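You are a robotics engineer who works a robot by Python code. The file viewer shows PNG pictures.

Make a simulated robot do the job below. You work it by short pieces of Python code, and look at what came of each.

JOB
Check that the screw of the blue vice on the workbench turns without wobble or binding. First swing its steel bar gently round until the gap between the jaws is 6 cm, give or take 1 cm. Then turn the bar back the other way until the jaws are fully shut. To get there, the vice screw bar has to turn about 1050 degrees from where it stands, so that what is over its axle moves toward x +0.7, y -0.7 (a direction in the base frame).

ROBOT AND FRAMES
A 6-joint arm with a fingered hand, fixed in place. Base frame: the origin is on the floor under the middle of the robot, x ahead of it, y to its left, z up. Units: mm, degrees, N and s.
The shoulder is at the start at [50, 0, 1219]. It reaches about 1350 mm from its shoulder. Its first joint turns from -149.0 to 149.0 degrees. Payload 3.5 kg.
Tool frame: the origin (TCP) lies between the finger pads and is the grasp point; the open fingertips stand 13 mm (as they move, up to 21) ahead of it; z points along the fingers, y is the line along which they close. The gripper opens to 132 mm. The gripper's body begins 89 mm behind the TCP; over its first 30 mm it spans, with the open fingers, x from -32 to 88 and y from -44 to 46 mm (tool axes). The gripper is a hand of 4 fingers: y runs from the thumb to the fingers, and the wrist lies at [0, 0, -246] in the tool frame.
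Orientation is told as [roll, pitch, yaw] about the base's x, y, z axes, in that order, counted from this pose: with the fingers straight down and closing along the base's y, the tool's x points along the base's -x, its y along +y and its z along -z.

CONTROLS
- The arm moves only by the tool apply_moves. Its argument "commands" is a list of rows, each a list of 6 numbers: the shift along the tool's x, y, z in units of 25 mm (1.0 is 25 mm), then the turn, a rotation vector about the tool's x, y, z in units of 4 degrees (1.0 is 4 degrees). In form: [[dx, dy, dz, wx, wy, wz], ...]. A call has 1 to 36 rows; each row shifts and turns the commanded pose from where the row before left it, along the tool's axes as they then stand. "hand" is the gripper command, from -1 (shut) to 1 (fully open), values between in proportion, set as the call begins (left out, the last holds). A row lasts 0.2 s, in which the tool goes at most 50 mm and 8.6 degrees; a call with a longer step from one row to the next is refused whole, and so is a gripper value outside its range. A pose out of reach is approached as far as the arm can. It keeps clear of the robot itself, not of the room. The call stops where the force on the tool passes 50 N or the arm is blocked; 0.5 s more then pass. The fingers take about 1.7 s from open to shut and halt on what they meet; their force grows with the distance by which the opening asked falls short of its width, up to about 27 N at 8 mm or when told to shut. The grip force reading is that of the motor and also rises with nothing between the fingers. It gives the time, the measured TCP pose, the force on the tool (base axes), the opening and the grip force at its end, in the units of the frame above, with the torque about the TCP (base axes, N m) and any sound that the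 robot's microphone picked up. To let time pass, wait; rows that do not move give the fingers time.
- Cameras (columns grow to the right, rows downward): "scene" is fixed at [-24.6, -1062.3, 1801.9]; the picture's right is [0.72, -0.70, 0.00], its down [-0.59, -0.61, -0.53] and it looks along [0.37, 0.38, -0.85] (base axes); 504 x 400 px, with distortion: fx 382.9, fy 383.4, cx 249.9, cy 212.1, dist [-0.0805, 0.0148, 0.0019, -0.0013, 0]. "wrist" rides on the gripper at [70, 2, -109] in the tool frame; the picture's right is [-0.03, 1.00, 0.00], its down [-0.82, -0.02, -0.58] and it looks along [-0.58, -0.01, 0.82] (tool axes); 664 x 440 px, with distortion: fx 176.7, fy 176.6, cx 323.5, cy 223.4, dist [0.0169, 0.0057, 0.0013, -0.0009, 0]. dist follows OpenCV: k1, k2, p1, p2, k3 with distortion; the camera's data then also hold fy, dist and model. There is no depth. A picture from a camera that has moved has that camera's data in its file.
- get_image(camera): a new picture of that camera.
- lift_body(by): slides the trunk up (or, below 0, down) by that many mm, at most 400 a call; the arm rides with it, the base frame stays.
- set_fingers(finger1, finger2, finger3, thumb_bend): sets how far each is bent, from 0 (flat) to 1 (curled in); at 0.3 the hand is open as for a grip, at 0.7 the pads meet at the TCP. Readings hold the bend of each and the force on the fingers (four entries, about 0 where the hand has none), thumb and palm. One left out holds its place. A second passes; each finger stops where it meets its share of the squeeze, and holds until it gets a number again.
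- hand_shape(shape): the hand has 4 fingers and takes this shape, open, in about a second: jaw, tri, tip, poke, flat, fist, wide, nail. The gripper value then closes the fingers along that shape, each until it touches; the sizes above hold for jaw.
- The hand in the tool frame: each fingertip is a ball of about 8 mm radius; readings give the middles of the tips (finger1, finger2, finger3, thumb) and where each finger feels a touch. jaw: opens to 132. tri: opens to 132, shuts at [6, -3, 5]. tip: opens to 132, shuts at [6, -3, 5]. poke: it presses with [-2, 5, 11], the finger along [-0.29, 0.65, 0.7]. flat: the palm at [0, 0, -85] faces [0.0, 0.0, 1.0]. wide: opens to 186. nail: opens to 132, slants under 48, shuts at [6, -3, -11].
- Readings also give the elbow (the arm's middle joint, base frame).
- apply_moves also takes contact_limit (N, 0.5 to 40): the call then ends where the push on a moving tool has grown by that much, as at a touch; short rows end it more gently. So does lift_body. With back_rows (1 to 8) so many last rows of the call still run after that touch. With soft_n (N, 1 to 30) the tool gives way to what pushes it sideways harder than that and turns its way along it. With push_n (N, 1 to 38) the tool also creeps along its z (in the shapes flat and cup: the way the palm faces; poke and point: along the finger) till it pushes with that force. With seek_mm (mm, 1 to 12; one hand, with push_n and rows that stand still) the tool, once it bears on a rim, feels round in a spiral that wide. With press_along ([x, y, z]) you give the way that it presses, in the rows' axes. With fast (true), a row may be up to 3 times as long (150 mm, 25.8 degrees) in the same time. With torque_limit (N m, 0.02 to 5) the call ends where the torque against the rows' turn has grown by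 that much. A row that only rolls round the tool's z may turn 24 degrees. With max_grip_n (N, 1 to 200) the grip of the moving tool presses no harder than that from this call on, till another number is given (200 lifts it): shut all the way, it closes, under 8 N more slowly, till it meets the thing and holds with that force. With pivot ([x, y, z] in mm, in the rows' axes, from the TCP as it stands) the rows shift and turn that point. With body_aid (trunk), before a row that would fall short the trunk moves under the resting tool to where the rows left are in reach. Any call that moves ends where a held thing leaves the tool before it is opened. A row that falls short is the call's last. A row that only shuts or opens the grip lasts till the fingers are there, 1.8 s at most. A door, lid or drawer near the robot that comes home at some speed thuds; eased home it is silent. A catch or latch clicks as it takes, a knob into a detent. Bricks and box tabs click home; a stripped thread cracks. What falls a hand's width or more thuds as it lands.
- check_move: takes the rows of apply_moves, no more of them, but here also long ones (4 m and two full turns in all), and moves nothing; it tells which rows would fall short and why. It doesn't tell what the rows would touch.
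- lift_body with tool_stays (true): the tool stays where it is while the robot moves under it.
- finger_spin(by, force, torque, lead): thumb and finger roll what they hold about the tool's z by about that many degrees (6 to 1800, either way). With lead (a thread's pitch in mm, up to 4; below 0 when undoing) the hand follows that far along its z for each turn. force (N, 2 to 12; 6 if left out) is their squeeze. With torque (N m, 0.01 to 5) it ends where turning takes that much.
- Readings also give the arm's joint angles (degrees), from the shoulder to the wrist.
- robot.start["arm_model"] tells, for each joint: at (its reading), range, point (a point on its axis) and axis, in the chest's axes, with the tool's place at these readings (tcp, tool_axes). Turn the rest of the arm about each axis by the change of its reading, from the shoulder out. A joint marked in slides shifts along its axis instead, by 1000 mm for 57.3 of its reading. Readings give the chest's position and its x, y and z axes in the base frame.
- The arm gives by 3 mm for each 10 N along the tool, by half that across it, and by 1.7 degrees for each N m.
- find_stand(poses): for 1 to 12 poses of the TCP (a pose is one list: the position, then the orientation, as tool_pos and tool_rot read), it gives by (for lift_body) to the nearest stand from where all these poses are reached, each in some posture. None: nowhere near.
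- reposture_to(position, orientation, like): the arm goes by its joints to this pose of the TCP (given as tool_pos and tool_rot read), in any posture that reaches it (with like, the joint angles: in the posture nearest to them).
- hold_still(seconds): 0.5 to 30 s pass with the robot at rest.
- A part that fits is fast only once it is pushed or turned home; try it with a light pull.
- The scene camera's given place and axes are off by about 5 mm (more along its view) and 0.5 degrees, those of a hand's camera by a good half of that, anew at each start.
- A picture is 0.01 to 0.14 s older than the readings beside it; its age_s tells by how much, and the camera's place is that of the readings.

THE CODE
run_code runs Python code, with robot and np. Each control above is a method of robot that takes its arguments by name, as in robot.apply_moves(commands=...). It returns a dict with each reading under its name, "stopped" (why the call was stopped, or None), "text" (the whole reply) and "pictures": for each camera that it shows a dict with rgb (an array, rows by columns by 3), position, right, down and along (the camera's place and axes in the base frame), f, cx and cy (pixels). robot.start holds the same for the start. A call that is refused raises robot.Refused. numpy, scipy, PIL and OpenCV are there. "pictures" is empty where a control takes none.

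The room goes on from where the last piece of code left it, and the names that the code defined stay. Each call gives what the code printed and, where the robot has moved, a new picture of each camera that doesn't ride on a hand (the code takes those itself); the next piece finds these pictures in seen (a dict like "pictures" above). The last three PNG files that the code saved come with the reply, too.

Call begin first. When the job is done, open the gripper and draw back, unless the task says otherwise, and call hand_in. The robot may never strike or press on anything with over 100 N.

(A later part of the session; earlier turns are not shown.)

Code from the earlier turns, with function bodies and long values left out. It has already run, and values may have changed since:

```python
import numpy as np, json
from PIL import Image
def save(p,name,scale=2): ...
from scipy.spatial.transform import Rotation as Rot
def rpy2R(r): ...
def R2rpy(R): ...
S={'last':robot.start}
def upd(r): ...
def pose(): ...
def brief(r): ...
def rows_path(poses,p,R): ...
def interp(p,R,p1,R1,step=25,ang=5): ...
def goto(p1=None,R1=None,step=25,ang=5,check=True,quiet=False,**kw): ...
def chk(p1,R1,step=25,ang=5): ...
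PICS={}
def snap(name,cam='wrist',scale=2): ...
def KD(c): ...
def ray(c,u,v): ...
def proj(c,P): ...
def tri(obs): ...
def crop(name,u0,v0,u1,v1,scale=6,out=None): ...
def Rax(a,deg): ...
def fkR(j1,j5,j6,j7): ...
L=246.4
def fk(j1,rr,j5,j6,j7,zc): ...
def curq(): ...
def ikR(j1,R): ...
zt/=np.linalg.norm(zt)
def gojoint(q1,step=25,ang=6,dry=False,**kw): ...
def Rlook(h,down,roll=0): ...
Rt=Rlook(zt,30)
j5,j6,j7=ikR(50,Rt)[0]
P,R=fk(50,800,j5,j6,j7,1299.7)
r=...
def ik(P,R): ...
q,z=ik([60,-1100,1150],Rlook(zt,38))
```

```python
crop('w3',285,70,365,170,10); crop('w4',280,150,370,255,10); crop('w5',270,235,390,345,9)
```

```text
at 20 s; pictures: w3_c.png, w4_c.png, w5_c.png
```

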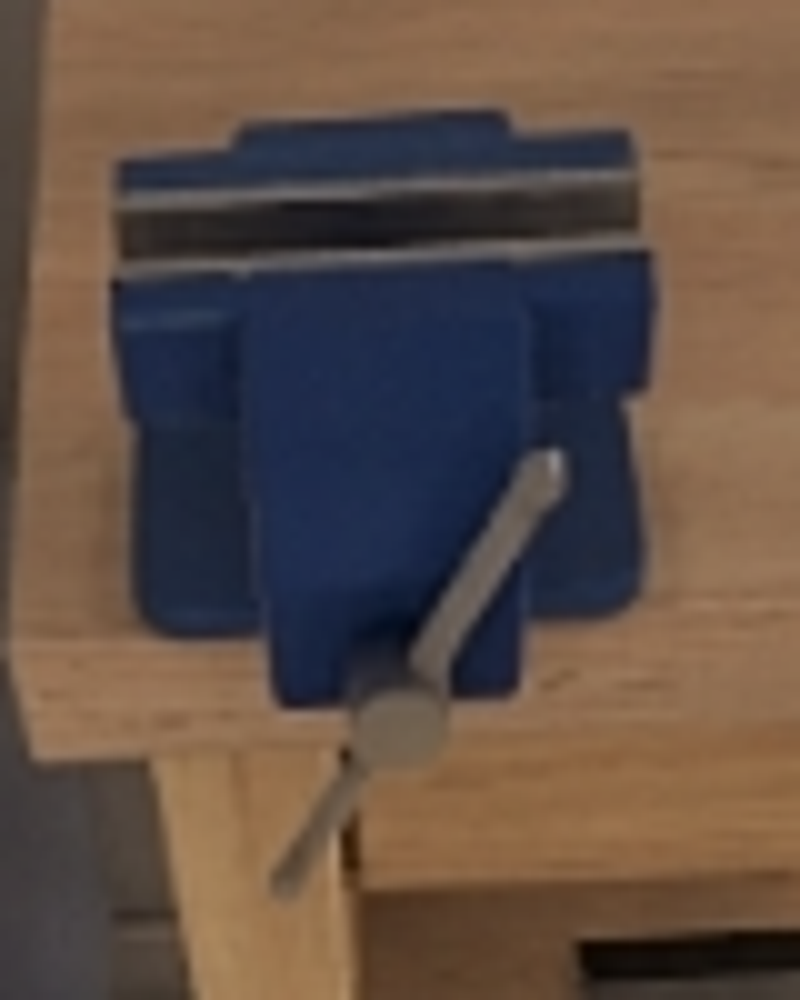

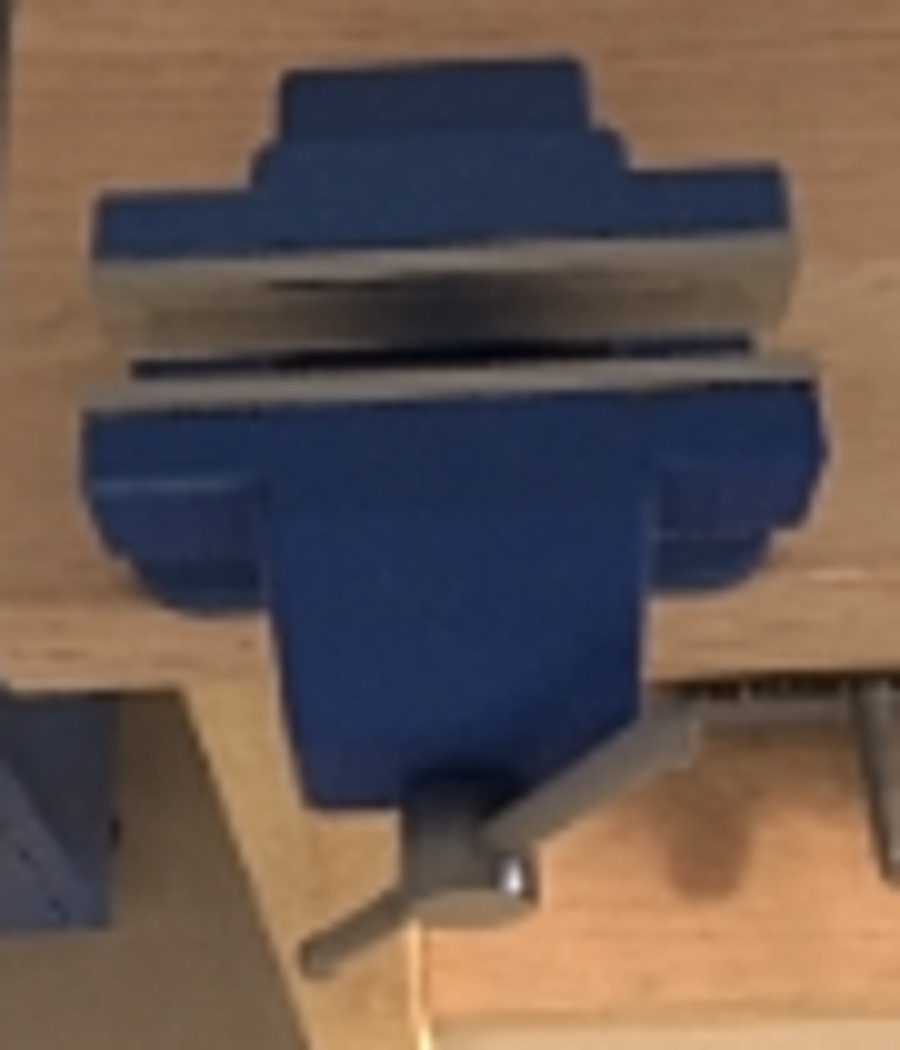

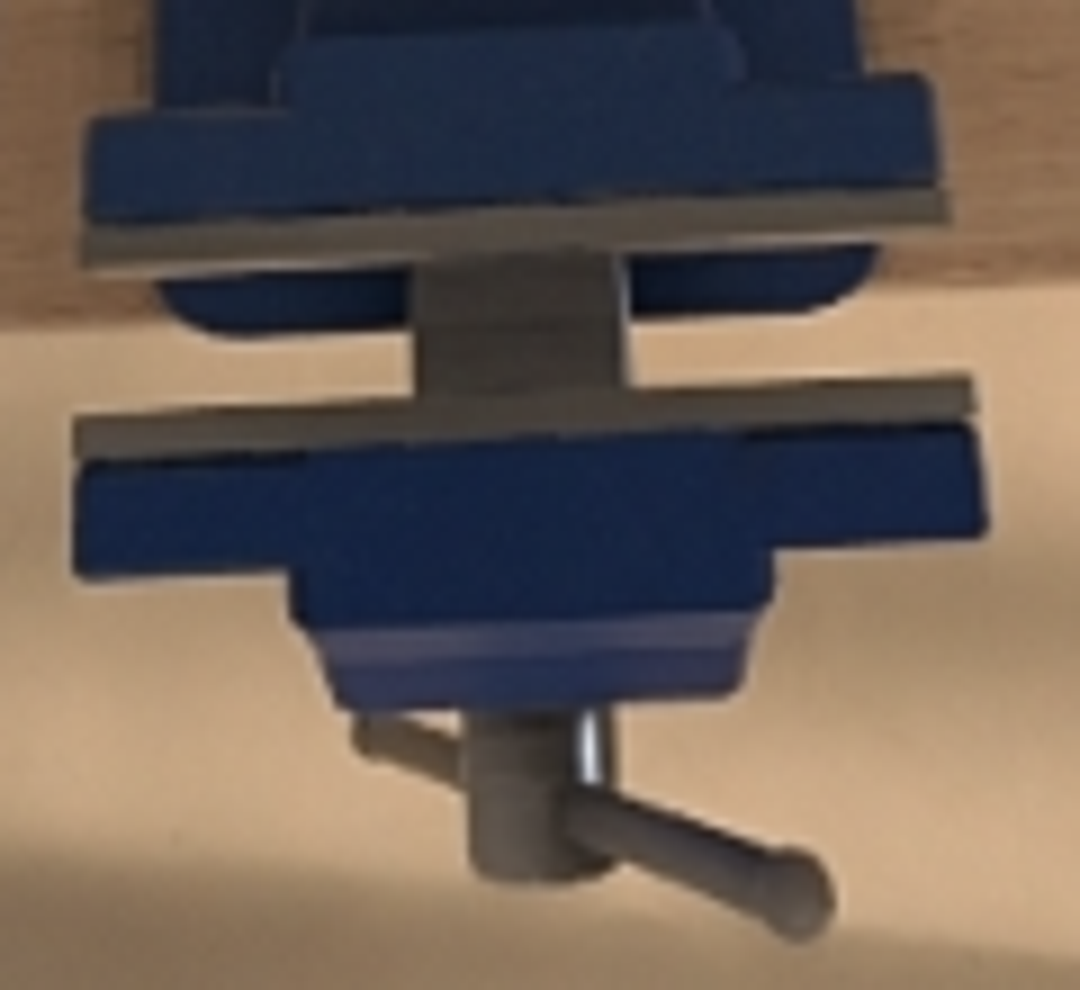

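```python
CR={'w3':(285,70,10),'w4':(280,150,10),'w5':(270,235,9),'s0':(250,345,12),'w2':(295,155,14)}
def T(**k):
    return tri([(n,CR[n][0]+u/CR[n][2]-.5,CR[n][1]+v/CR[n][2]-.5) for n,(u,v) in k.items()])
np.set_printoptions(precision=1,suppress=True)
F={}
F['top']=T(w3=(545,475),w4=(672,735),w5=(790,893))
F['bot']=T(w3=(285,885),w4=(315,960),w5=(376,733))
F['hubface']=T(w3=(400,728),w4=(472,900),w5=(543,865))
F['movL']=T(w3=(113,266),w4=(85,388),w5=(74,418))
F['movR']=T(w3=(645,234),w4=(812,355),w5=(972,374))
F['fixL']=T(w3=(115,211),w4=(93,283),w5=(80,268))
F['fixR']=T(w3=(640,181),w4=(795,250),w5=(949,224))
for k,v in F.items():print(k,v)
print('with scene',T(w3=(545,475),w4=(672,735),w5=(790,893),s0=(303,220)),T(w3=(285,885),w4=(315,960),w5=(376,733),s0=(655,352)))
g=lambda k:F[k][0]
print('bar len',np.linalg.norm(g('top')-g('bot')),'mid',(g('top')+g('bot'))/2)
for a,b in(('movL','movR'),('fixL','fixR')):
    d=g(b)-g(a); print(np.linalg.norm(d),np.degrees(np.arctan2(d[1],d[0])))
print(g('movL')-g('fixL'),g('movR')-g('fixR'))
```

```text
top (array([ 115.4, -988.4,  994.2]), [0.5, 0.7, 0.9])
bot (array([  168.8, -1041.6,   862.9]), [0.7, 0.2, 0.8])
hubface (array([  149.1, -1007.7,   930.6]), [1.0, 1.5, 0.7])
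movL (array([  140.7, -1116.6,  1006.4]), [0.4, 0.2, 0.2])
movR (array([   41. , -1017.5,  1008. ]), [1.3, 0.7, 0.6])
fixL (array([  123.9, -1132.9,  1007.3]), [0.8, 1.0, 0.5])
fixR (array([   24.4, -1034.3,  1008.4]), [0.8, 1.0, 0.4])
with scene (array([ 113.5, -990.4,  991.9]), [1.1, 2.3, 3.0, 4.6]) (array([  167.1, -1044.2,   859. ]), [0.7, 1.5, 3.9, 4.9])
bar len 151.41488755484187 mid [  142.1 -1015.    928.6]
140.60946486556045 135.19634925094792
140.09352003118664 135.27809833331654
[16.8 16.3 -0.9] [16.6 16.8 -0.4]
at 20 s; pictures: none, as the robot has not moved
```

```python
AZ=45.2; n=np.array([np.cos(np.radians(AZ)),np.sin(np.radians(AZ)),0]); rt=np.array([-n[1],n[0],0]); up=np.array([0,0,1.])
H0=np.array([142.1,-1015.0,928.6])
q,z=ik(H0+n*130,Rlook(-n,0)); print(q,z)
gojoint(q,hand=0.3)
r=upd(robot.lift_body(by=-200)); brief(r); snap('w6')
r=upd(robot.lift_body(by=float(H0[2]-S['last']['tool_pos'][2]))); brief(r); print(r['fingertips']); snap('w7')
```

```text
[np.float64(64.46344379551205), np.float64(828.8916490722037), np.float64(90.0), np.float64(70.3), np.float64(0.0)] 928.6
{'stopped': None, 'time_s': 23.1, 'tool_pos': [232.5, -923.5, 1300.8], 'tool_rot': [169.4, 89.9, -144.9], 'contact_force': [-0.4, 0.7, -0.7], 'torque': [0.01, 0.01, -0.04], 'grip_width': 83.6, 'joint angles': [64.5, 0.0, 9.1, 10.7, 89.9, 69.8, 0.0], 'chest position': [-0.2, 0.1, 1300.2]}
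   > joints allow a turn about the tool's z of: [170.0, -170.0]
{'stopped': None, 'time_s': 25.8, 'tool_pos': [232.7, -921.4, 1100.9], 'tool_rot': [158.7, 89.9, -155.6], 'contact_force': [0.1, 0.2, 0.8], 'torque': [0.02, 0.01, -0.01], 'grip_width': 83.6, 'joint angles': [64.5, 0.0, 9.1, 10.7, 89.9, 69.8, 0.0], 'chest position': [0.2, 1.0, 1100.1]}
{'stopped': None, 'time_s': 28.2, 'tool_pos': [233.9, -921.3, 927.7], 'tool_rot': [173.1, 89.8, -141.2], 'contact_force': [0.5, 1.4, 0.2], 'torque': [0.0, 0.0, -0.03], 'grip_width': 83.6, 'joint angles': [64.5, 0.0, 9.1, 10.7, 89.6, 69.9, 0.1], 'chest position': [-0.5, 1.5, 926.2]}
[[17.9, 50.5, 6.0], [-17.9, 51.8, 5.9], [-17.9, -51.2, 5.8], [17.2, -51.4, 5.0]]
at 28 s; pictures: scene, w6.png, w7.png
```

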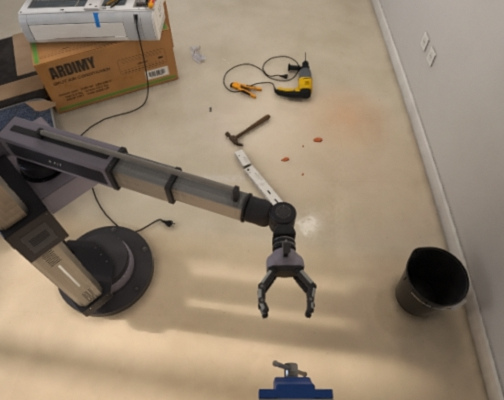

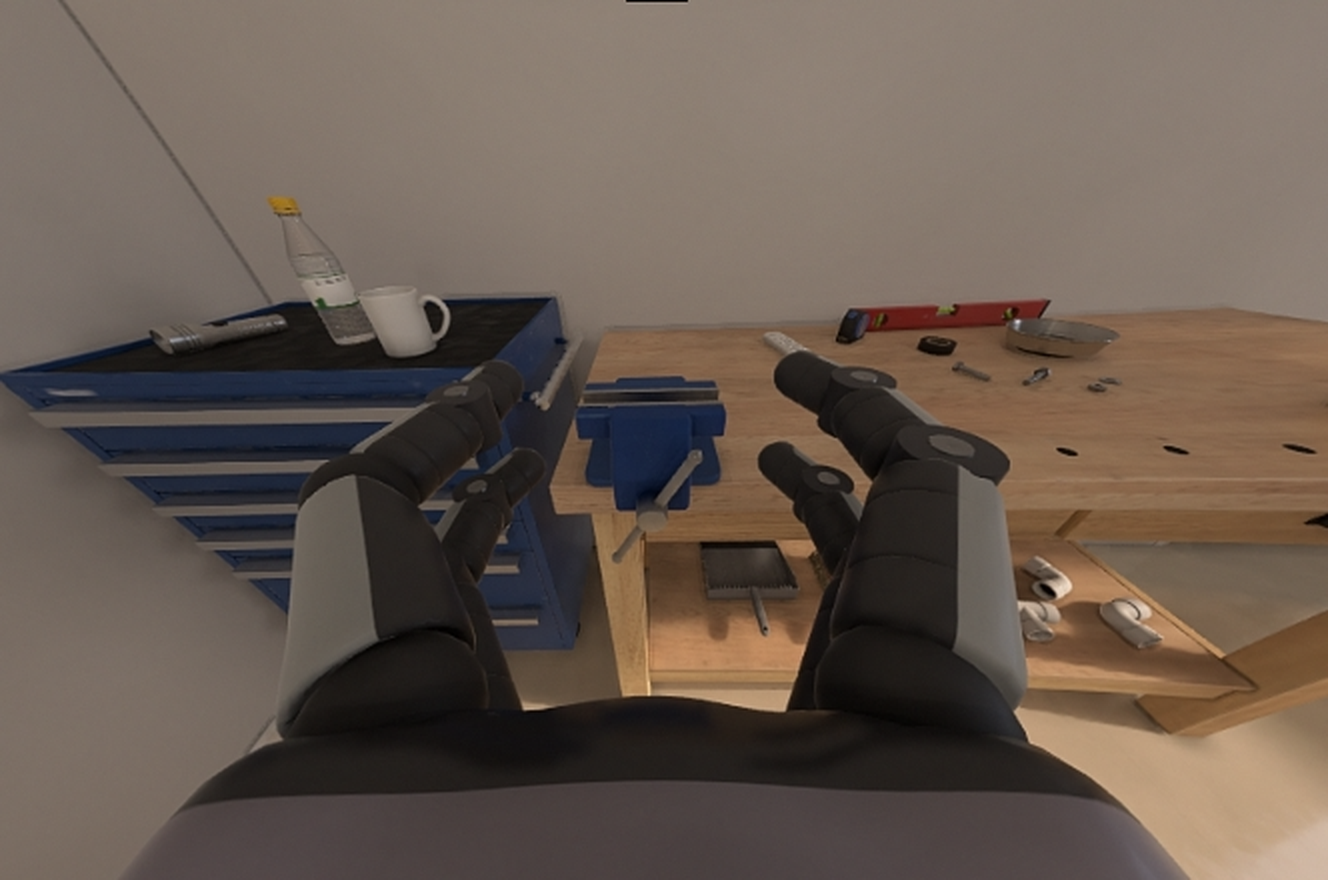

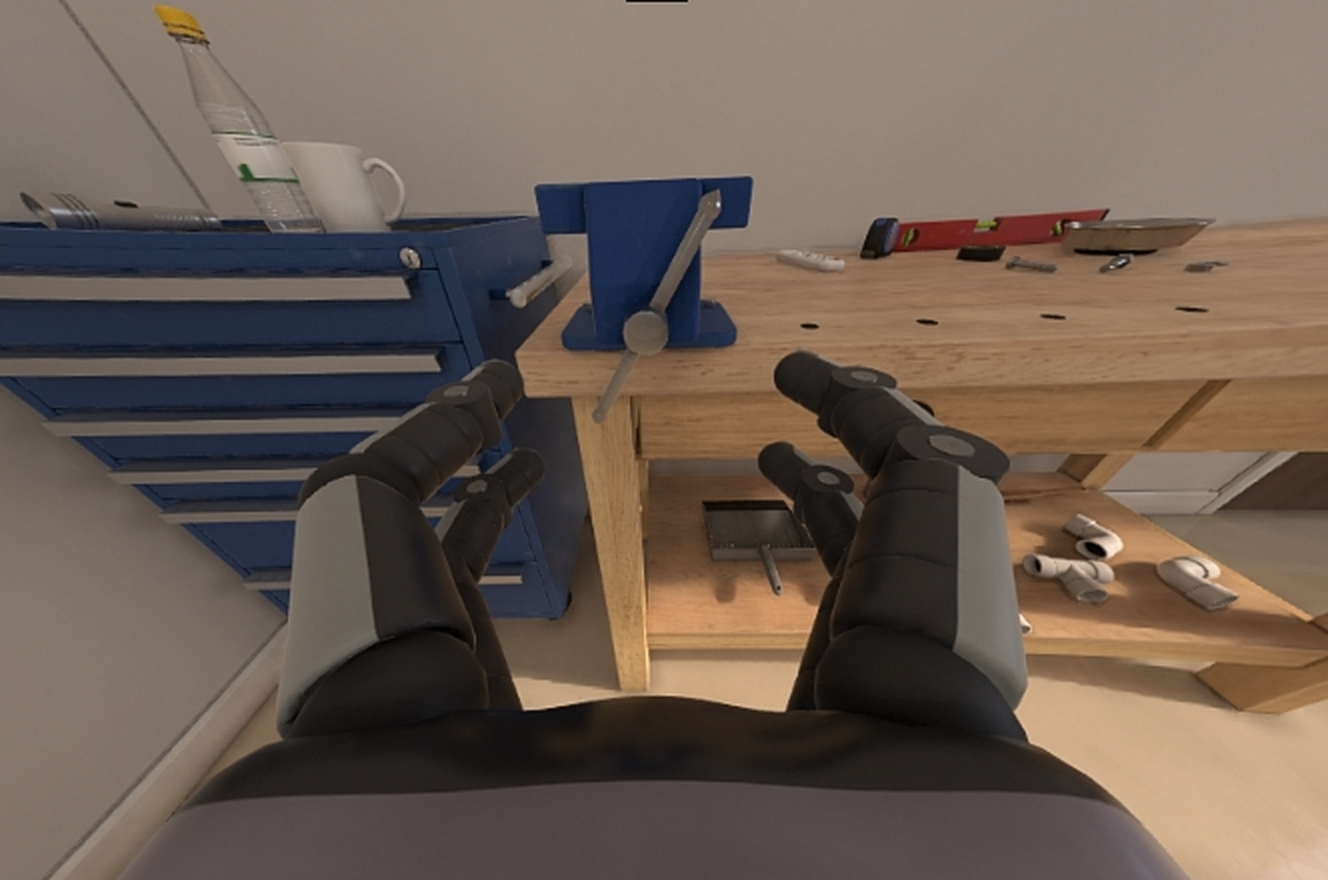

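```python
def state():
    p,R=pose(); d=p-H0
    Rb=Rlook(-n,0).T@R
    roll=np.degrees(np.arctan2(Rb[1,0],Rb[0,0]))
    return dict(out=round(d@n,1),right=round(d@rt,1),up=round(d[2],1),roll=round(roll,1),tilt=(round(np.degrees(R[:,2]@rt),1),round(np.degrees(R[2,2]),1)))
def mv(out,roll,step=10,ang=8,off=(0,0),show=True,**kw):
    p,R=pose(); s=state()
    P1=H0+n*out+rt*off[0]+up*off[1]
    N=max(1,int(np.ceil(max(np.linalg.norm(P1-p)/step,abs(roll-s['roll'])/ang))))
    Rc=Rlook(-n,0,s['roll']); E=Rot.from_matrix(R@Rc.T).as_rotvec()
    ps=[(p+(P1-p)*i/N, Rot.from_rotvec(E*(1-i/N)).as_matrix()@Rlook(-n,0,s['roll']+(roll-s['roll'])*i/N)) for i in range(1,N+1)]
    rows=rows_path(ps,p,R)
    for i in range(0,len(rows),36):
        r=upd(robot.apply_moves(commands=rows[i:i+36],**kw))
        if r['stopped'] or 'out of reach' in r['text']:break
    if show: rep(r)
    return r
def rep(r):
    s=state(); f=np.array(r['contact_force']); t=np.array(r['torque'])
    print({k:(float(v) if k!='tilt' else tuple(map(float,v))) for k,v in s.items()},'F(out,rt,up)',np.array([f@n,f@rt,f[2]]),'Tcw %.2f'%(-t@n),'ff',r['finger forces'],'stop',r['stopped'])
    for l in r['text'].split('\n'):
        if l.split(':')[0] not in ['time_s','tool_pos','tool_rot','contact_force','torque','grip_width','finger_force','shape','bend','finger forces','fingertips','joint angles','elbow','trunk travel left (down, up)','chest position','chest axes',"joints allow a turn about the tool's z of"] and not l.startswith('at '): print('   >',l)
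mv(55,-60); snap('a1'); mv(55,30); snap('a2'); mv(55,120); snap('a3')
```

```text
{'out': 54.8, 'right': -0.3, 'up': -1.1, 'roll': -60.1, 'tilt': (0.2, 0.3)} F(out,rt,up) [ 0.1 -0.5 -1.3] Tcw 0.01 ff [0.0, 0.1, 0.0, 0.0, 0.0, 0.0] stop None
{'out': 54.7, 'right': 0.8, 'up': -1.8, 'roll': 11.4, 'tilt': (-0.2, 0.2)} F(out,rt,up) [ 0.2 -0.2 -0.3] Tcw 0.01 ff [0.1, 0.1, 0.0, 0.1, 0.0, 0.0] stop None
   > out of reach, approached as far as the arm can: row 10 (row 10: the arm can't take that pose from this posture; short by 3.0 mm and 4.0 degrees)
{'out': 54.8, 'right': 0.2, 'up': -1.2, 'roll': 119.8, 'tilt': (0.0, 0.3)} F(out,rt,up) [ 0.4 -0.4  0.3] Tcw 0.04 ff [0.0, 0.0, 0.0, 0.0, 0.0, 0.0] stop None
at 36 s; pictures: scene, a1.png, a2.png, a3.png
```

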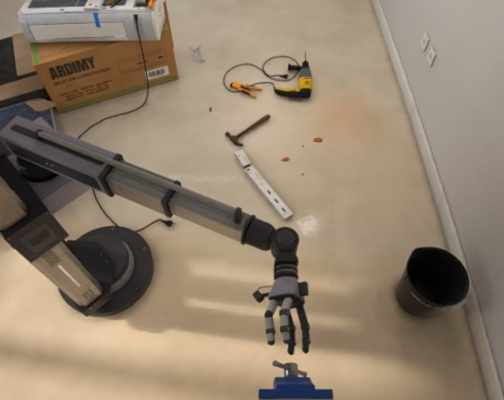

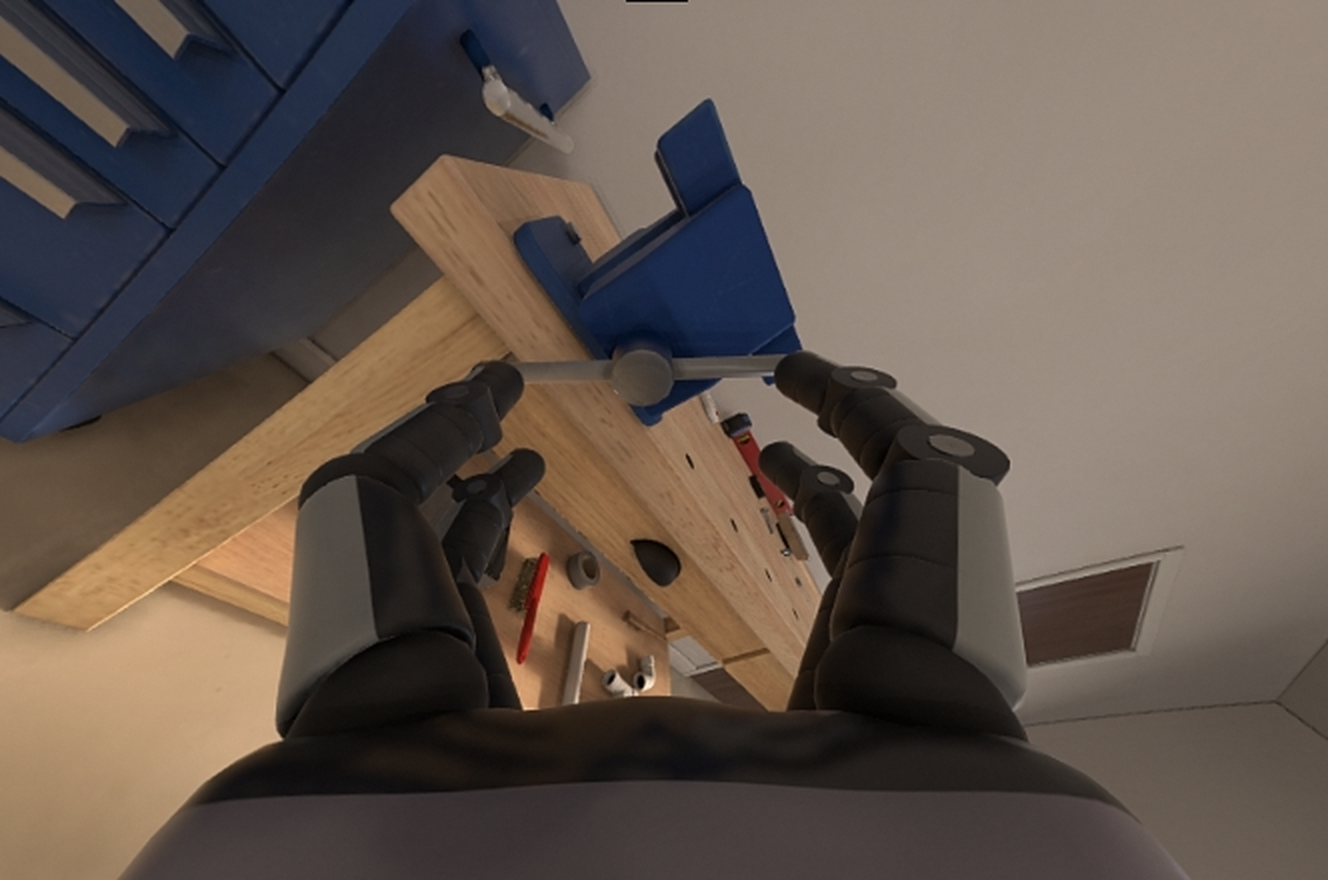

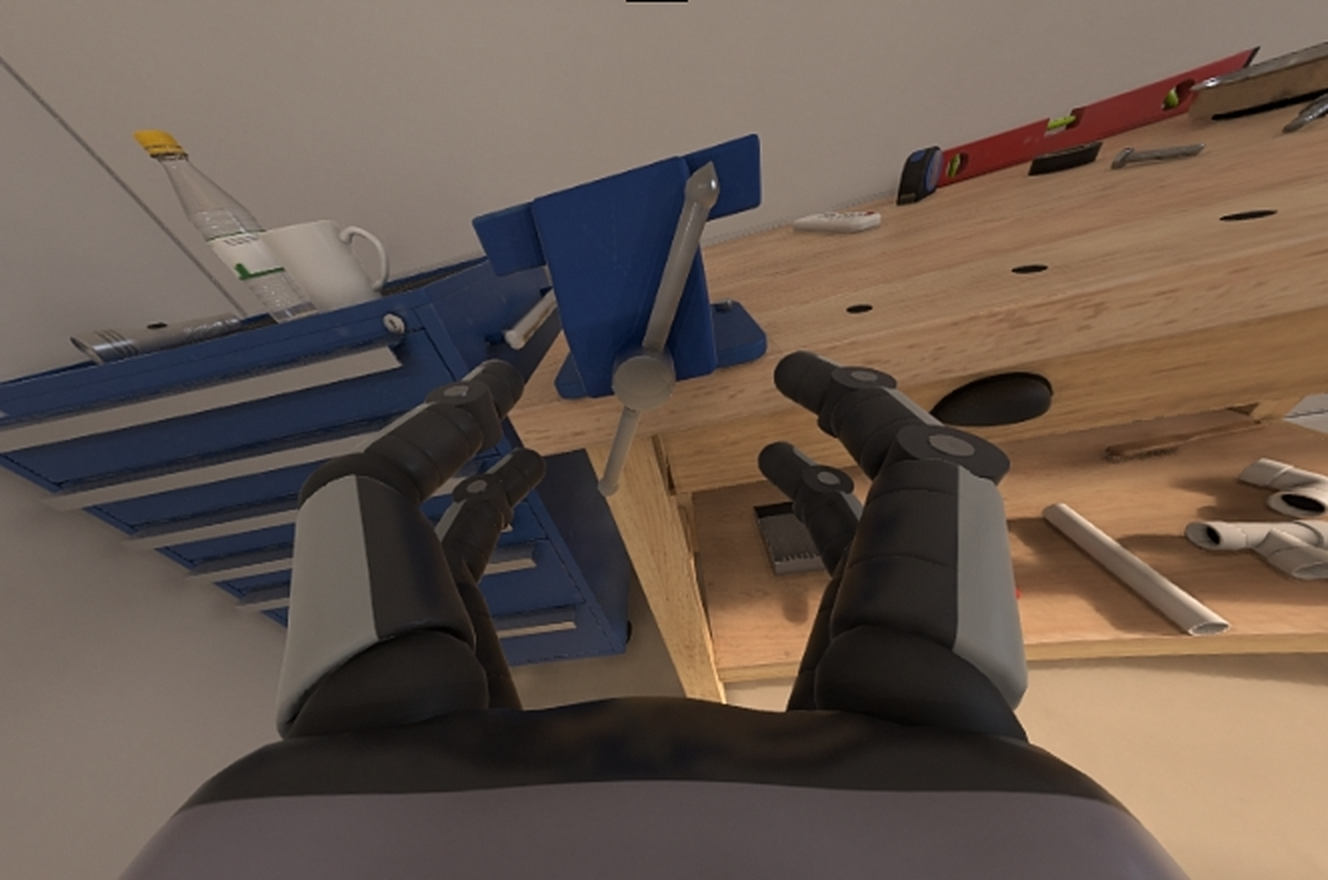

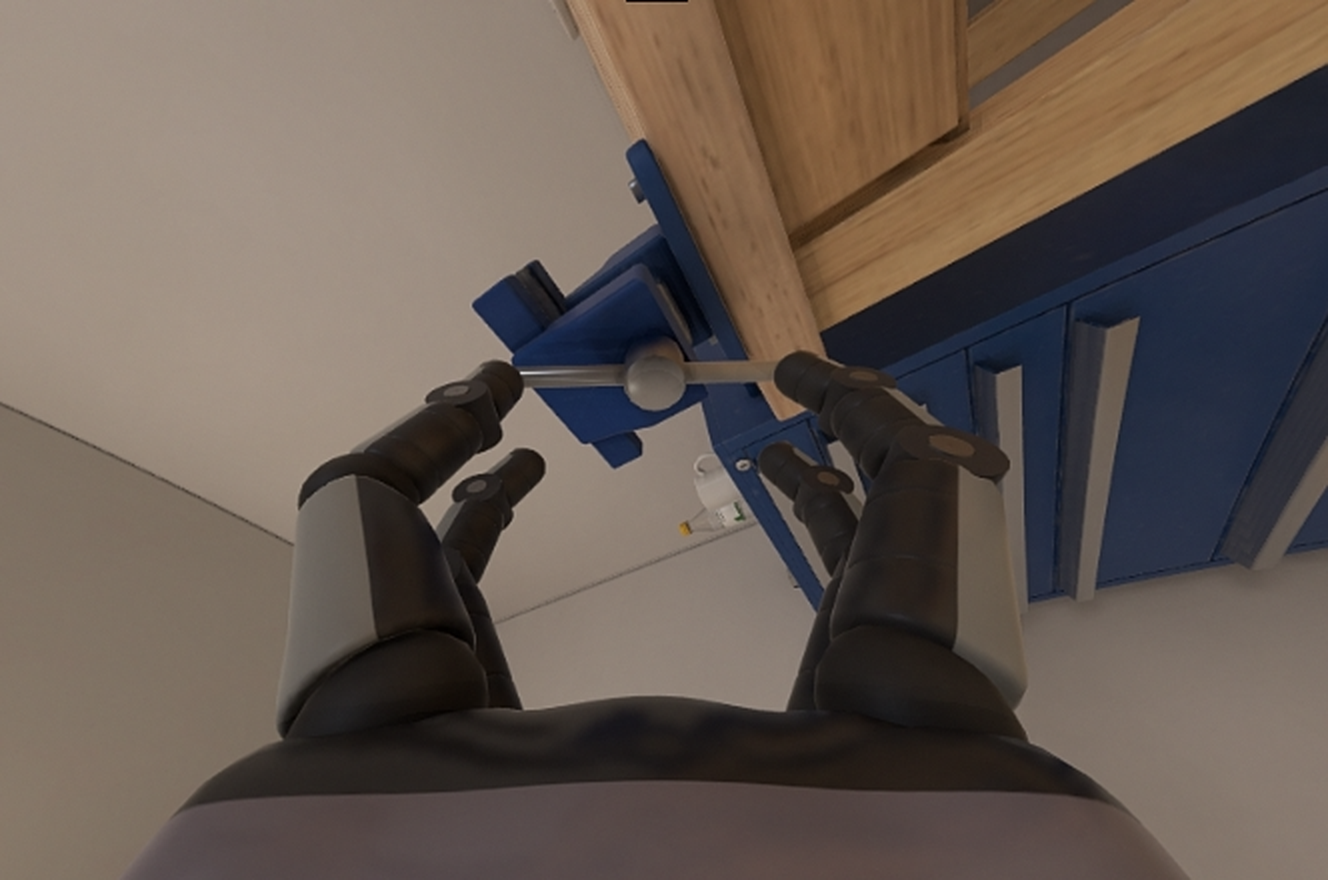

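```python
ims=[]
for k in('a1','a2','a3'):
    ims.append(np.array(Image.fromarray(PICS[k]['rgb'].astype(np.uint8)).crop((300,165,350,215)).resize((500,500),Image.BICUBIC))); CR[k]=(300,165,10)
Image.fromarray(np.clip(np.hstack(ims).astype(float)*1.6,0,255).astype(np.uint8)).save('c.png')
```

```text
at 36 s; pictures: c.png
```

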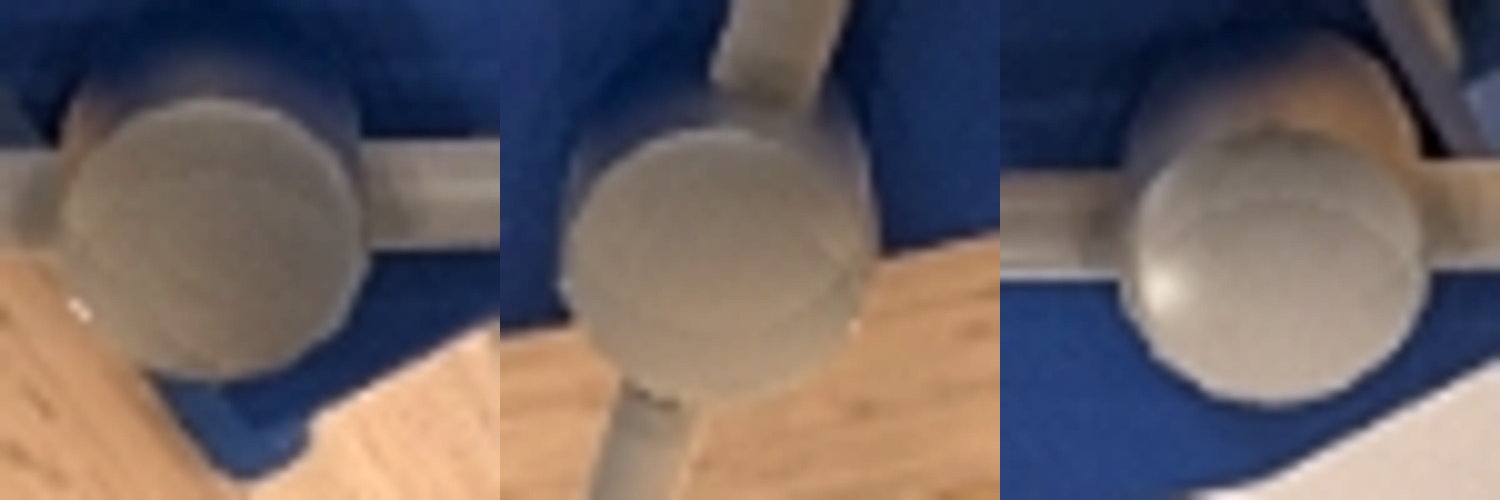

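```python
def loc(P): d=np.array(P)-H0; return np.array([d@n,d@rt,d[2]])
P,e=T(a1=(213,240),a2=(218,267),a3=(274,268)); print(loc(P),e)
P,e=T(a1=(213,240),a3=(274,268)); print(loc(P),e)
P,e=T(a1=(213,198),a3=(274,219)); print('bar centre',loc(P),e)
# camera check: fingertips
p,R=pose(); tips=np.array(S['last']['fingertips']); print(proj(PICS['a3'],p+tips@R.T)*2+1)
# jaw front
P,e=tri([('a1',708/2,98/2),('a2',473/2,217/2),('w7',535/2,186/2)]); print('jaw corner',loc(P),e)
for k in('movL','movR','fixL','fixR','hubface'): print(k,loc(F[k][0]))
```

```text
[ 9.6 -1.4 -2.3] [0.7, 1.3, 1.3]
[ 9.9 -2.1 -2.2] [0.8, 0.8]
bar centre [-0.7 -1.9 -2.4] [0.8, 0.8]
[[793.  376.9]
 [777.7 459.5]
 [524.1 465.1]
 [499.6 387.3]]
jaw corner [-59.3 -73.5  77.4] [1.2, 0.5, 1.3]
movL [-73.  -70.6  77.8]
movR [-73.   70.   79.4]
fixL [-96.4 -70.2  78.7]
fixR [-96.6  69.9  79.8]
hubface [10.1  0.2  2. ]
at 36 s; pictures: none, as the robot has not moved
```

```python
H0=H0+rt*-1.9+up*-2.4+n*-0.4
def mv(out,roll,step=10,ang=8,right=0,show=True,**kw):
    p,R=pose(); s=state()
    P1=H0+n*out+rt*right; P1[2]=p[2]
    N=max(1,int(np.ceil(max(np.linalg.norm(P1-p)/step,abs(roll-s['roll'])/ang))))
    z=R[:,2]; dy=(AZ+180-np.degrees(np.arctan2(z[1],z[0]))+180)%360-180
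    ps=[(p+(P1-p)*i/N, Rax([0,0,1],dy*i/N)@R@Rax([0,0,1],(roll-s['roll'])*i/N)) for i in range(1,N+1)]
    rows=rows_path(ps,p,R)
    for i in range(0,len(rows),36):
        r=upd(robot.apply_moves(commands=rows[i:i+36],**kw))
        if r['stopped'] or 'out of reach' in r['text']:break
    if show: rep(r)
    return r
mv(25,120.5)
mv(2,120.5,step=4,contact_limit=5); snap('b1')
```

```text
{'out': 24.1, 'right': 1.6, 'up': 1.2, 'roll': 120.9, 'tilt': (0.1, 0.3)} F(out,rt,up) [ 0.2 -0.6  0.4] Tcw -0.01 ff [0.0, 0.0, 0.1, 0.0, 0.0, 0.1] stop None
{'out': 1.7, 'right': -1.4, 'up': 2.2, 'roll': 120.4, 'tilt': (-0.0, 0.3)} F(out,rt,up) [ 1.  -0.1 -0.2] Tcw -0.01 ff [0.1, 0.0, 0.0, 0.0, 0.0, 0.0] stop None
at 39 s; pictures: scene, b1.png
```

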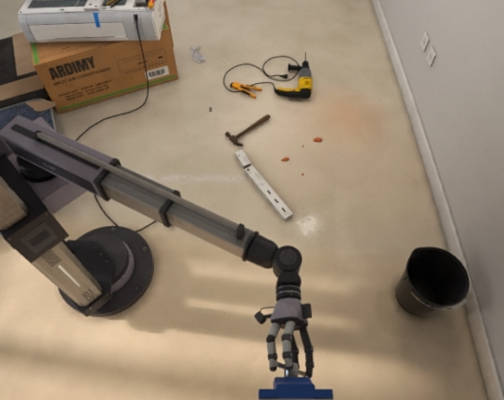

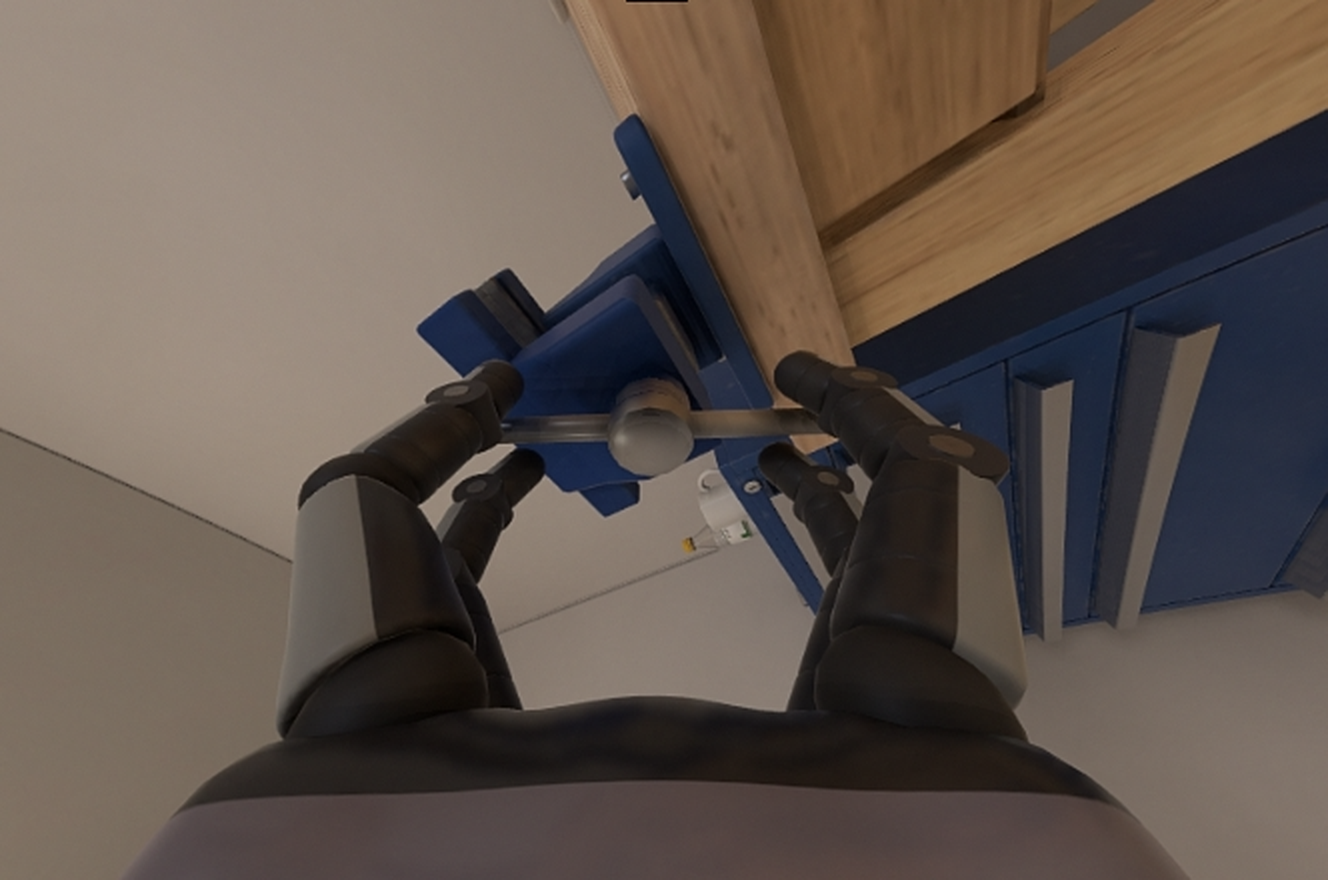

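```python
def turn(deg,dout=0,ang=5,tl=1.2,show=True):
    N=int(np.ceil(abs(deg)/ang)); rows=[[0,0,-dout/N/25,0,0,deg/N/4]]*N
    for i in range(0,N,36):
        r=upd(robot.apply_moves(commands=rows[i:i+36],torque_limit=tl))
        if r['stopped'] or 'out of reach' in r['text']:break
    if show: rep(r)
    return r
turn(-20,0.4,ang=3); turn(-30,1,ang=4); print(S['last']['fingertips']); snap('b2')
```

```text
{'out': 2.7, 'right': -0.4, 'up': 1.0, 'roll': 100.5, 'tilt': (0.0, 0.1)} F(out,rt,up) [-0.2  0.5 -0.9] Tcw 0.08 ff [0.0, 0.0, 0.0, 0.0, 1.4, 0.0] stop None
   > touch: [-, -, -, [11.7, -51.9, 3.1]]
{'out': 3.0, 'right': -1.0, 'up': 0.8, 'roll': 70.3, 'tilt': (0.1, 0.1)} F(out,rt,up) [-0.3  1.3  0.5] Tcw 0.10 ff [0.0, 0.1, 0.0, 0.1, 1.7, 0.0] stop None
   > touch: [-, -, -, [11.8, -52.2, 5.4]]
[[17.9, 50.5, 6.0], [-17.9, 51.8, 5.9], [-17.9, -51.2, 5.8], [19.0, -51.3, 5.4]]
at 43 s; pictures: scene, b2.png
```

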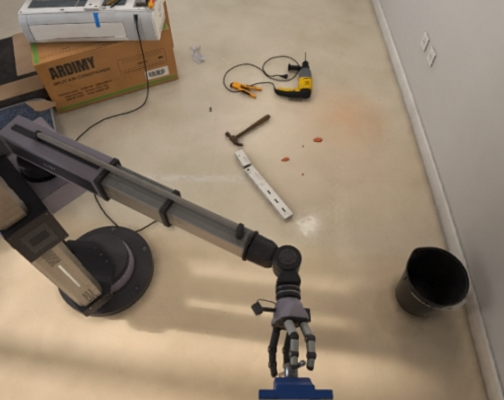

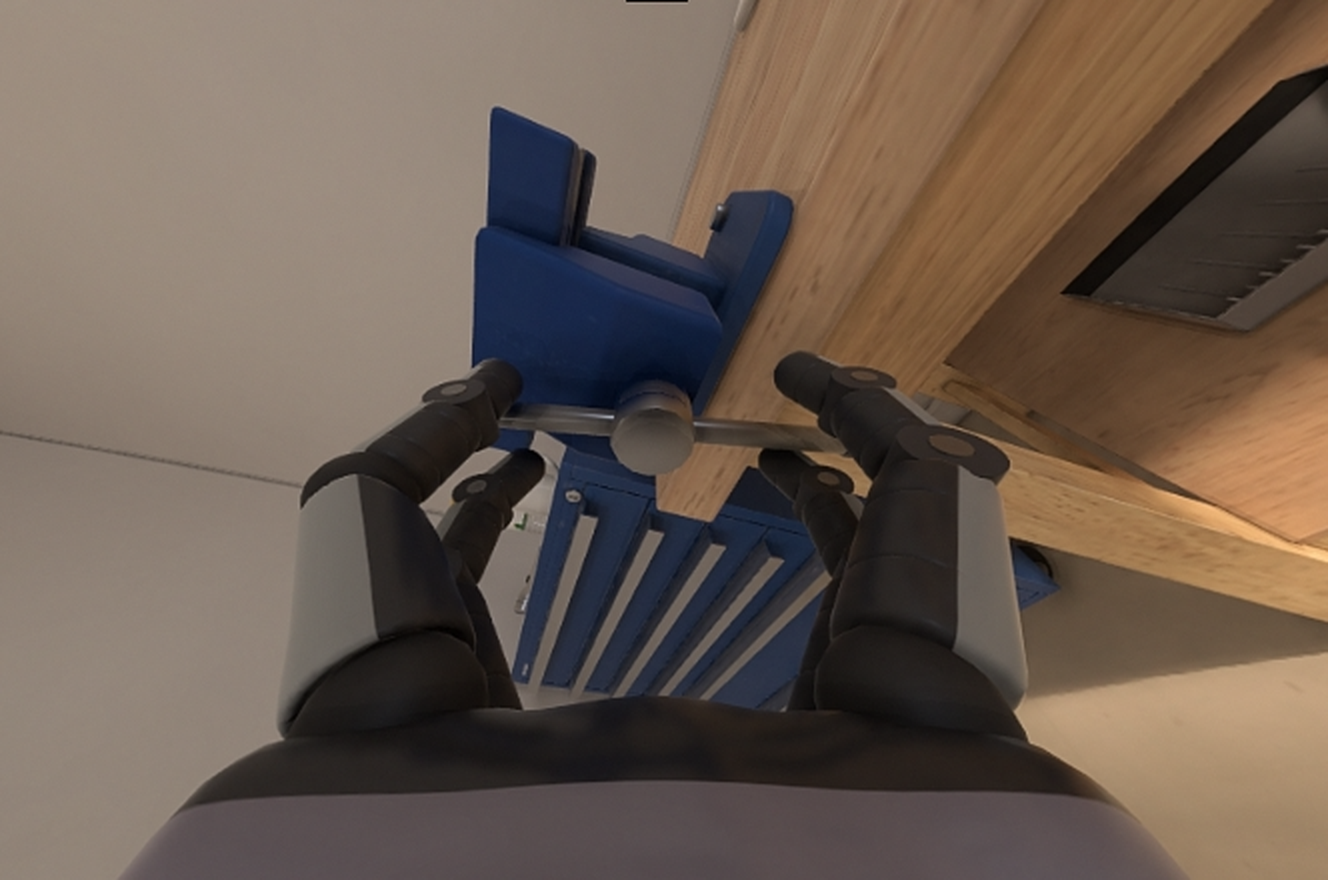

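```python
turn(-68,2,ang=5); turn(-68,2,ang=5); snap('b3')
turn(5,0); mv(45,-60); snap('c1'); mv(45,120); snap('c2')
def pair(a,b,box=(300,170,350,220)):
    ims=[]
    for k in(a,b):
        ims.append(np.array(Image.fromarray(PICS[k]['rgb'].astype(np.uint8)).crop(box).resize((500,500),Image.BICUBIC))); CR[k]=(box[0],box[1],10)
    Image.fromarray(np.clip(np.hstack(ims).astype(float)*1.6,0,255).astype(np.uint8)).save('c.png')
pair('c1','c2')
```

```text
{'out': 5.6, 'right': -0.2, 'up': 1.0, 'roll': 2.3, 'tilt': (0.0, 0.1)} F(out,rt,up) [ 0.1  0.4 -0.6] Tcw 0.09 ff [0.1, 1.6, 0.0, 0.0, 0.3, 0.0] stop None
   > touch: [-, [-11.7, 52.8, 7.6], -, [11.1, -52.0, 6.7]]
{'out': 6.3, 'right': -0.2, 'up': 0.5, 'roll': -65.6, 'tilt': (0.3, 0.2)} F(out,rt,up) [ 0.1  1.3 -0.7] Tcw 0.08 ff [0.1, 1.5, 0.0, 0.0, 0.0, 0.1] stop None
   > touch: [-, [-12.0, 52.9, 7.6], -, -]
{'out': 6.4, 'right': -0.5, 'up': 0.6, 'roll': -60.5, 'tilt': (0.2, 0.1)} F(out,rt,up) [ 0.2 -0.6 -0.6] Tcw 0.03 ff [0.0, 0.1, 0.1, 0.1, 0.0, 0.0] stop None
{'out': 44.0, 'right': -1.2, 'up': 1.0, 'roll': -60.1, 'tilt': (-0.1, 0.2)} F(out,rt,up) [-0.4  1.   1.1] Tcw 0.01 ff [0.1, 0.0, 0.0, 0.0, 0.0, 0.0] stop None
{'out': 44.1, 'right': -0.8, 'up': 0.5, 'roll': 119.9, 'tilt': (0.0, 0.1)} F(out,rt,up) [ 0.1 -0.1 -0.2] Tcw 0.02 ff [0.0, 0.1, 0.1, 0.0, 0.0, 0.0] stop None
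at 57 s; pictures: scene, c1.png, c2.png, c.png
```

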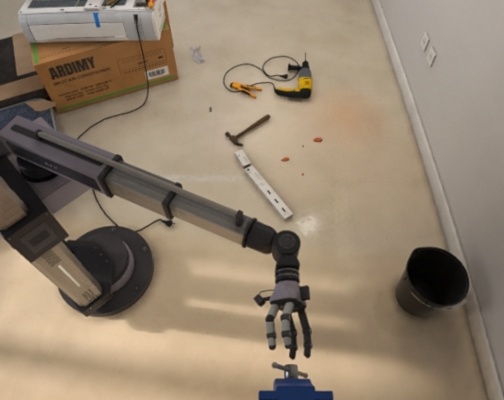

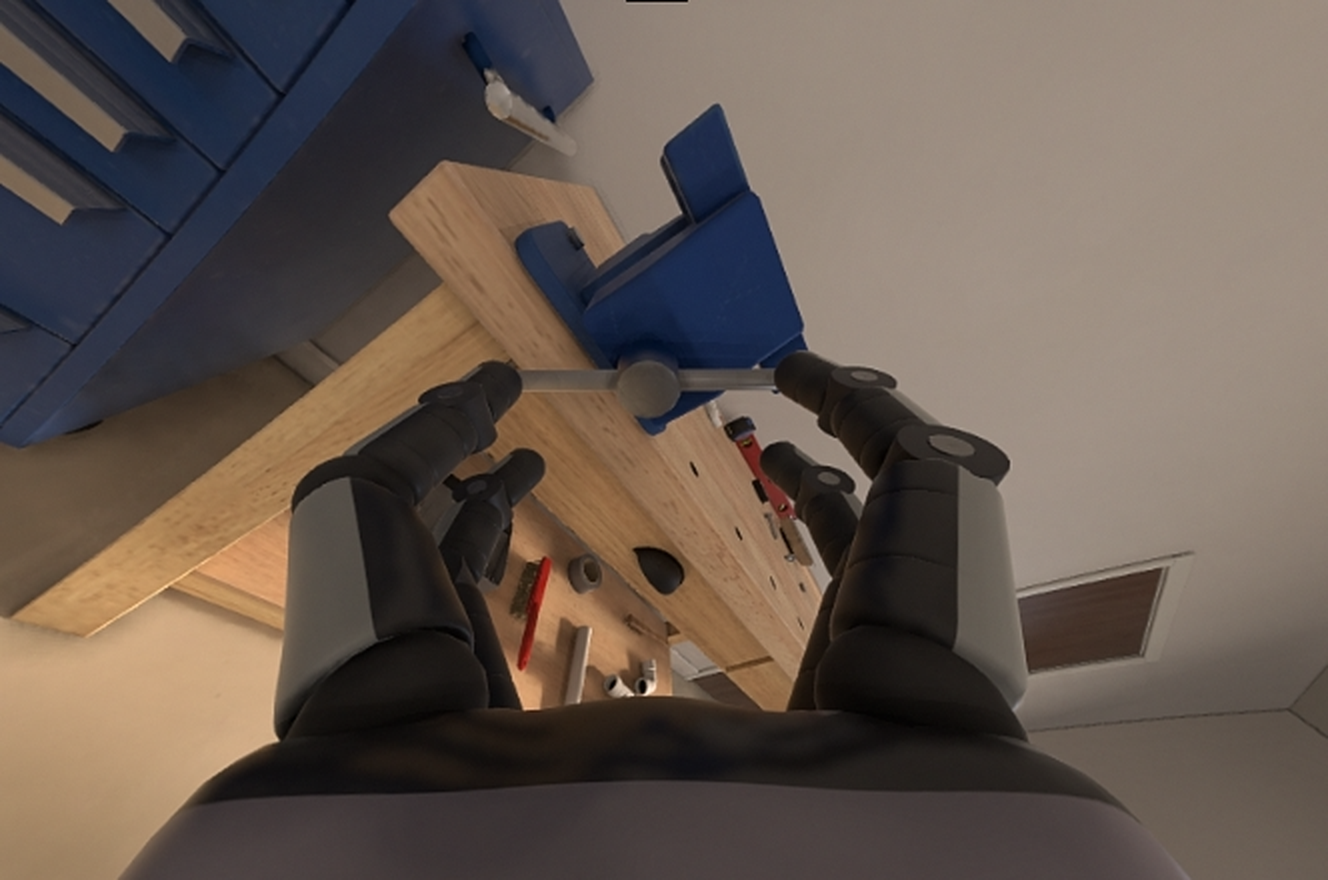

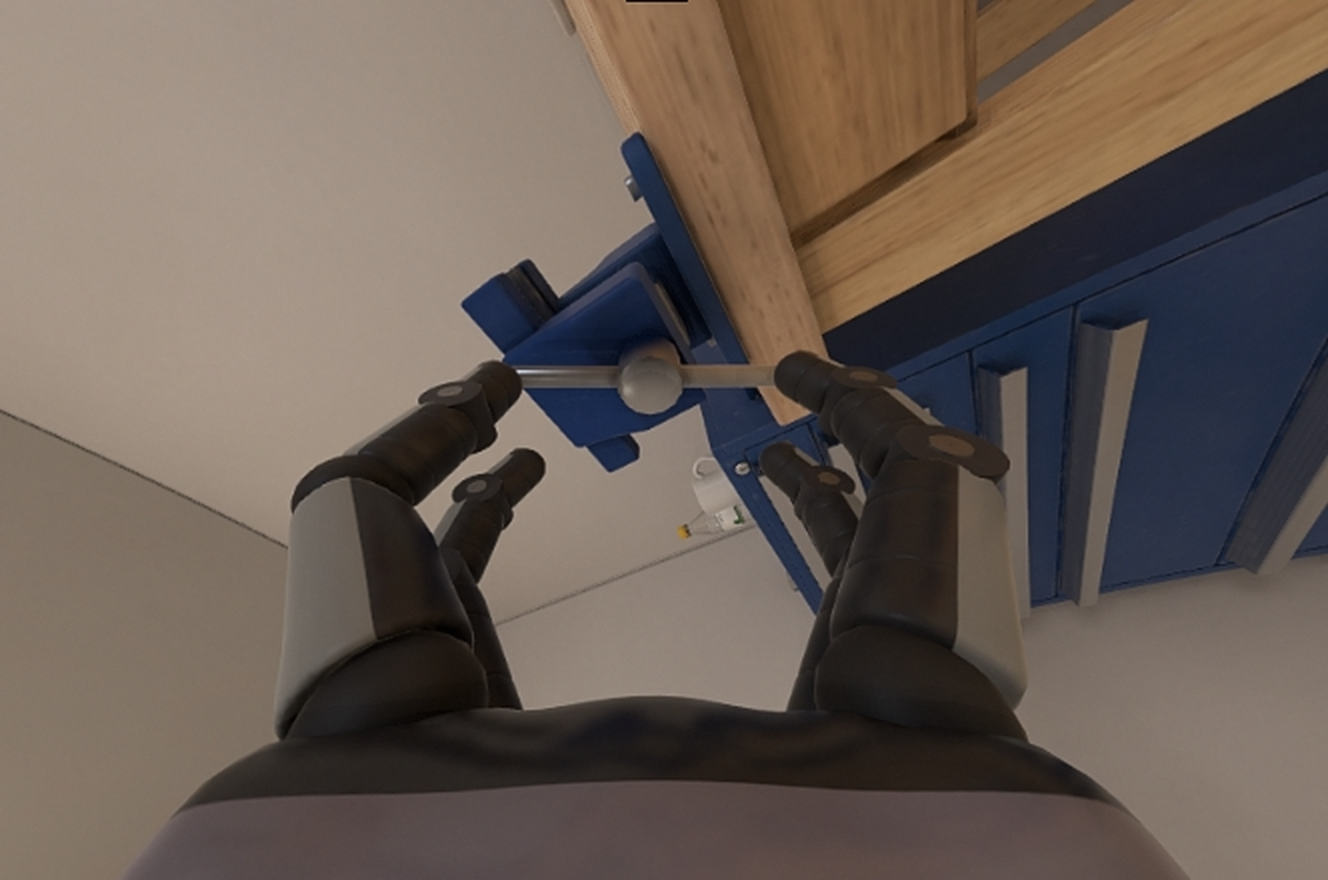

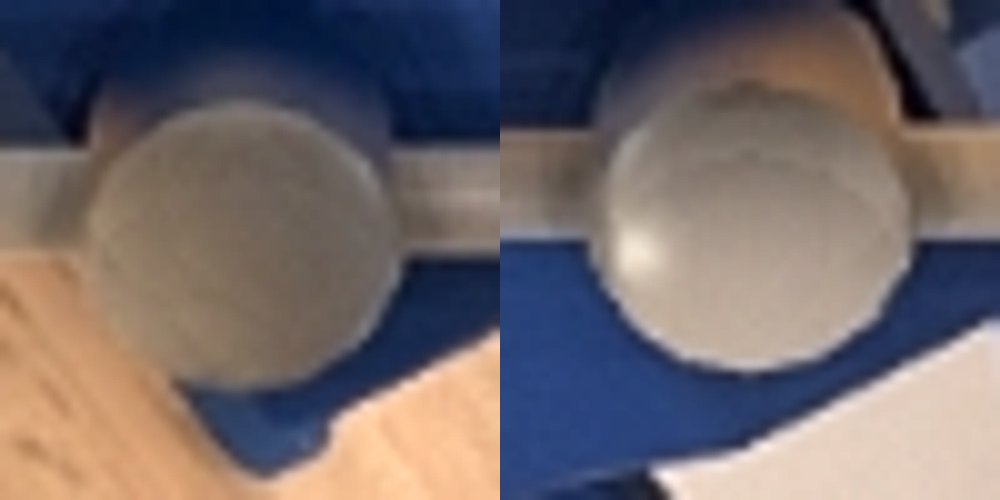

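```python
P,e=T(c1=(245,246),c2=(251,228)); print('face',loc(P),e)
P,e=T(c1=(245,200),c2=(251,185)); print('bar',loc(P),e)
def jaw_out(c,z=1007):
    im=c['rgb'].astype(float); res=[]
    for cols in (range(261,269),range(321,330)):
        b=(im[:,:,0]-im[:,:,2])[:,list(cols)].mean(1); g=im[:,:,0][:,list(cols)].mean(1)
        v=399
        while v>330 and b[v]>-10: v-=1
        while v>330 and b[v]<0: v-=1
        lo=g[min(v+3,399)];hi=g[v-3]; mid=(lo+hi)/2
        vv=v-3
        while vv<398 and g[vv+1]>mid: vv+=1
        e=vv+(g[vv]-mid)/(g[vv]-g[vv+1])
        o,d=ray(c,np.mean(cols),e); P=o+d*(z-o[2])/d[2]; res.append(round(float(loc(P)[0]),1))
    return res
print(jaw_out(PICS['s0']),jaw_out(seen['scene']))
```

```text
face [7.4 1.  0.3] [0.1, 0.1]
bar [-2.2  0.9  0.4] [0.1, 0.1]
[-57.5, -57.3] [-60.4, -60.6]
at 57 s; pictures: none, as the robot has not moved
```

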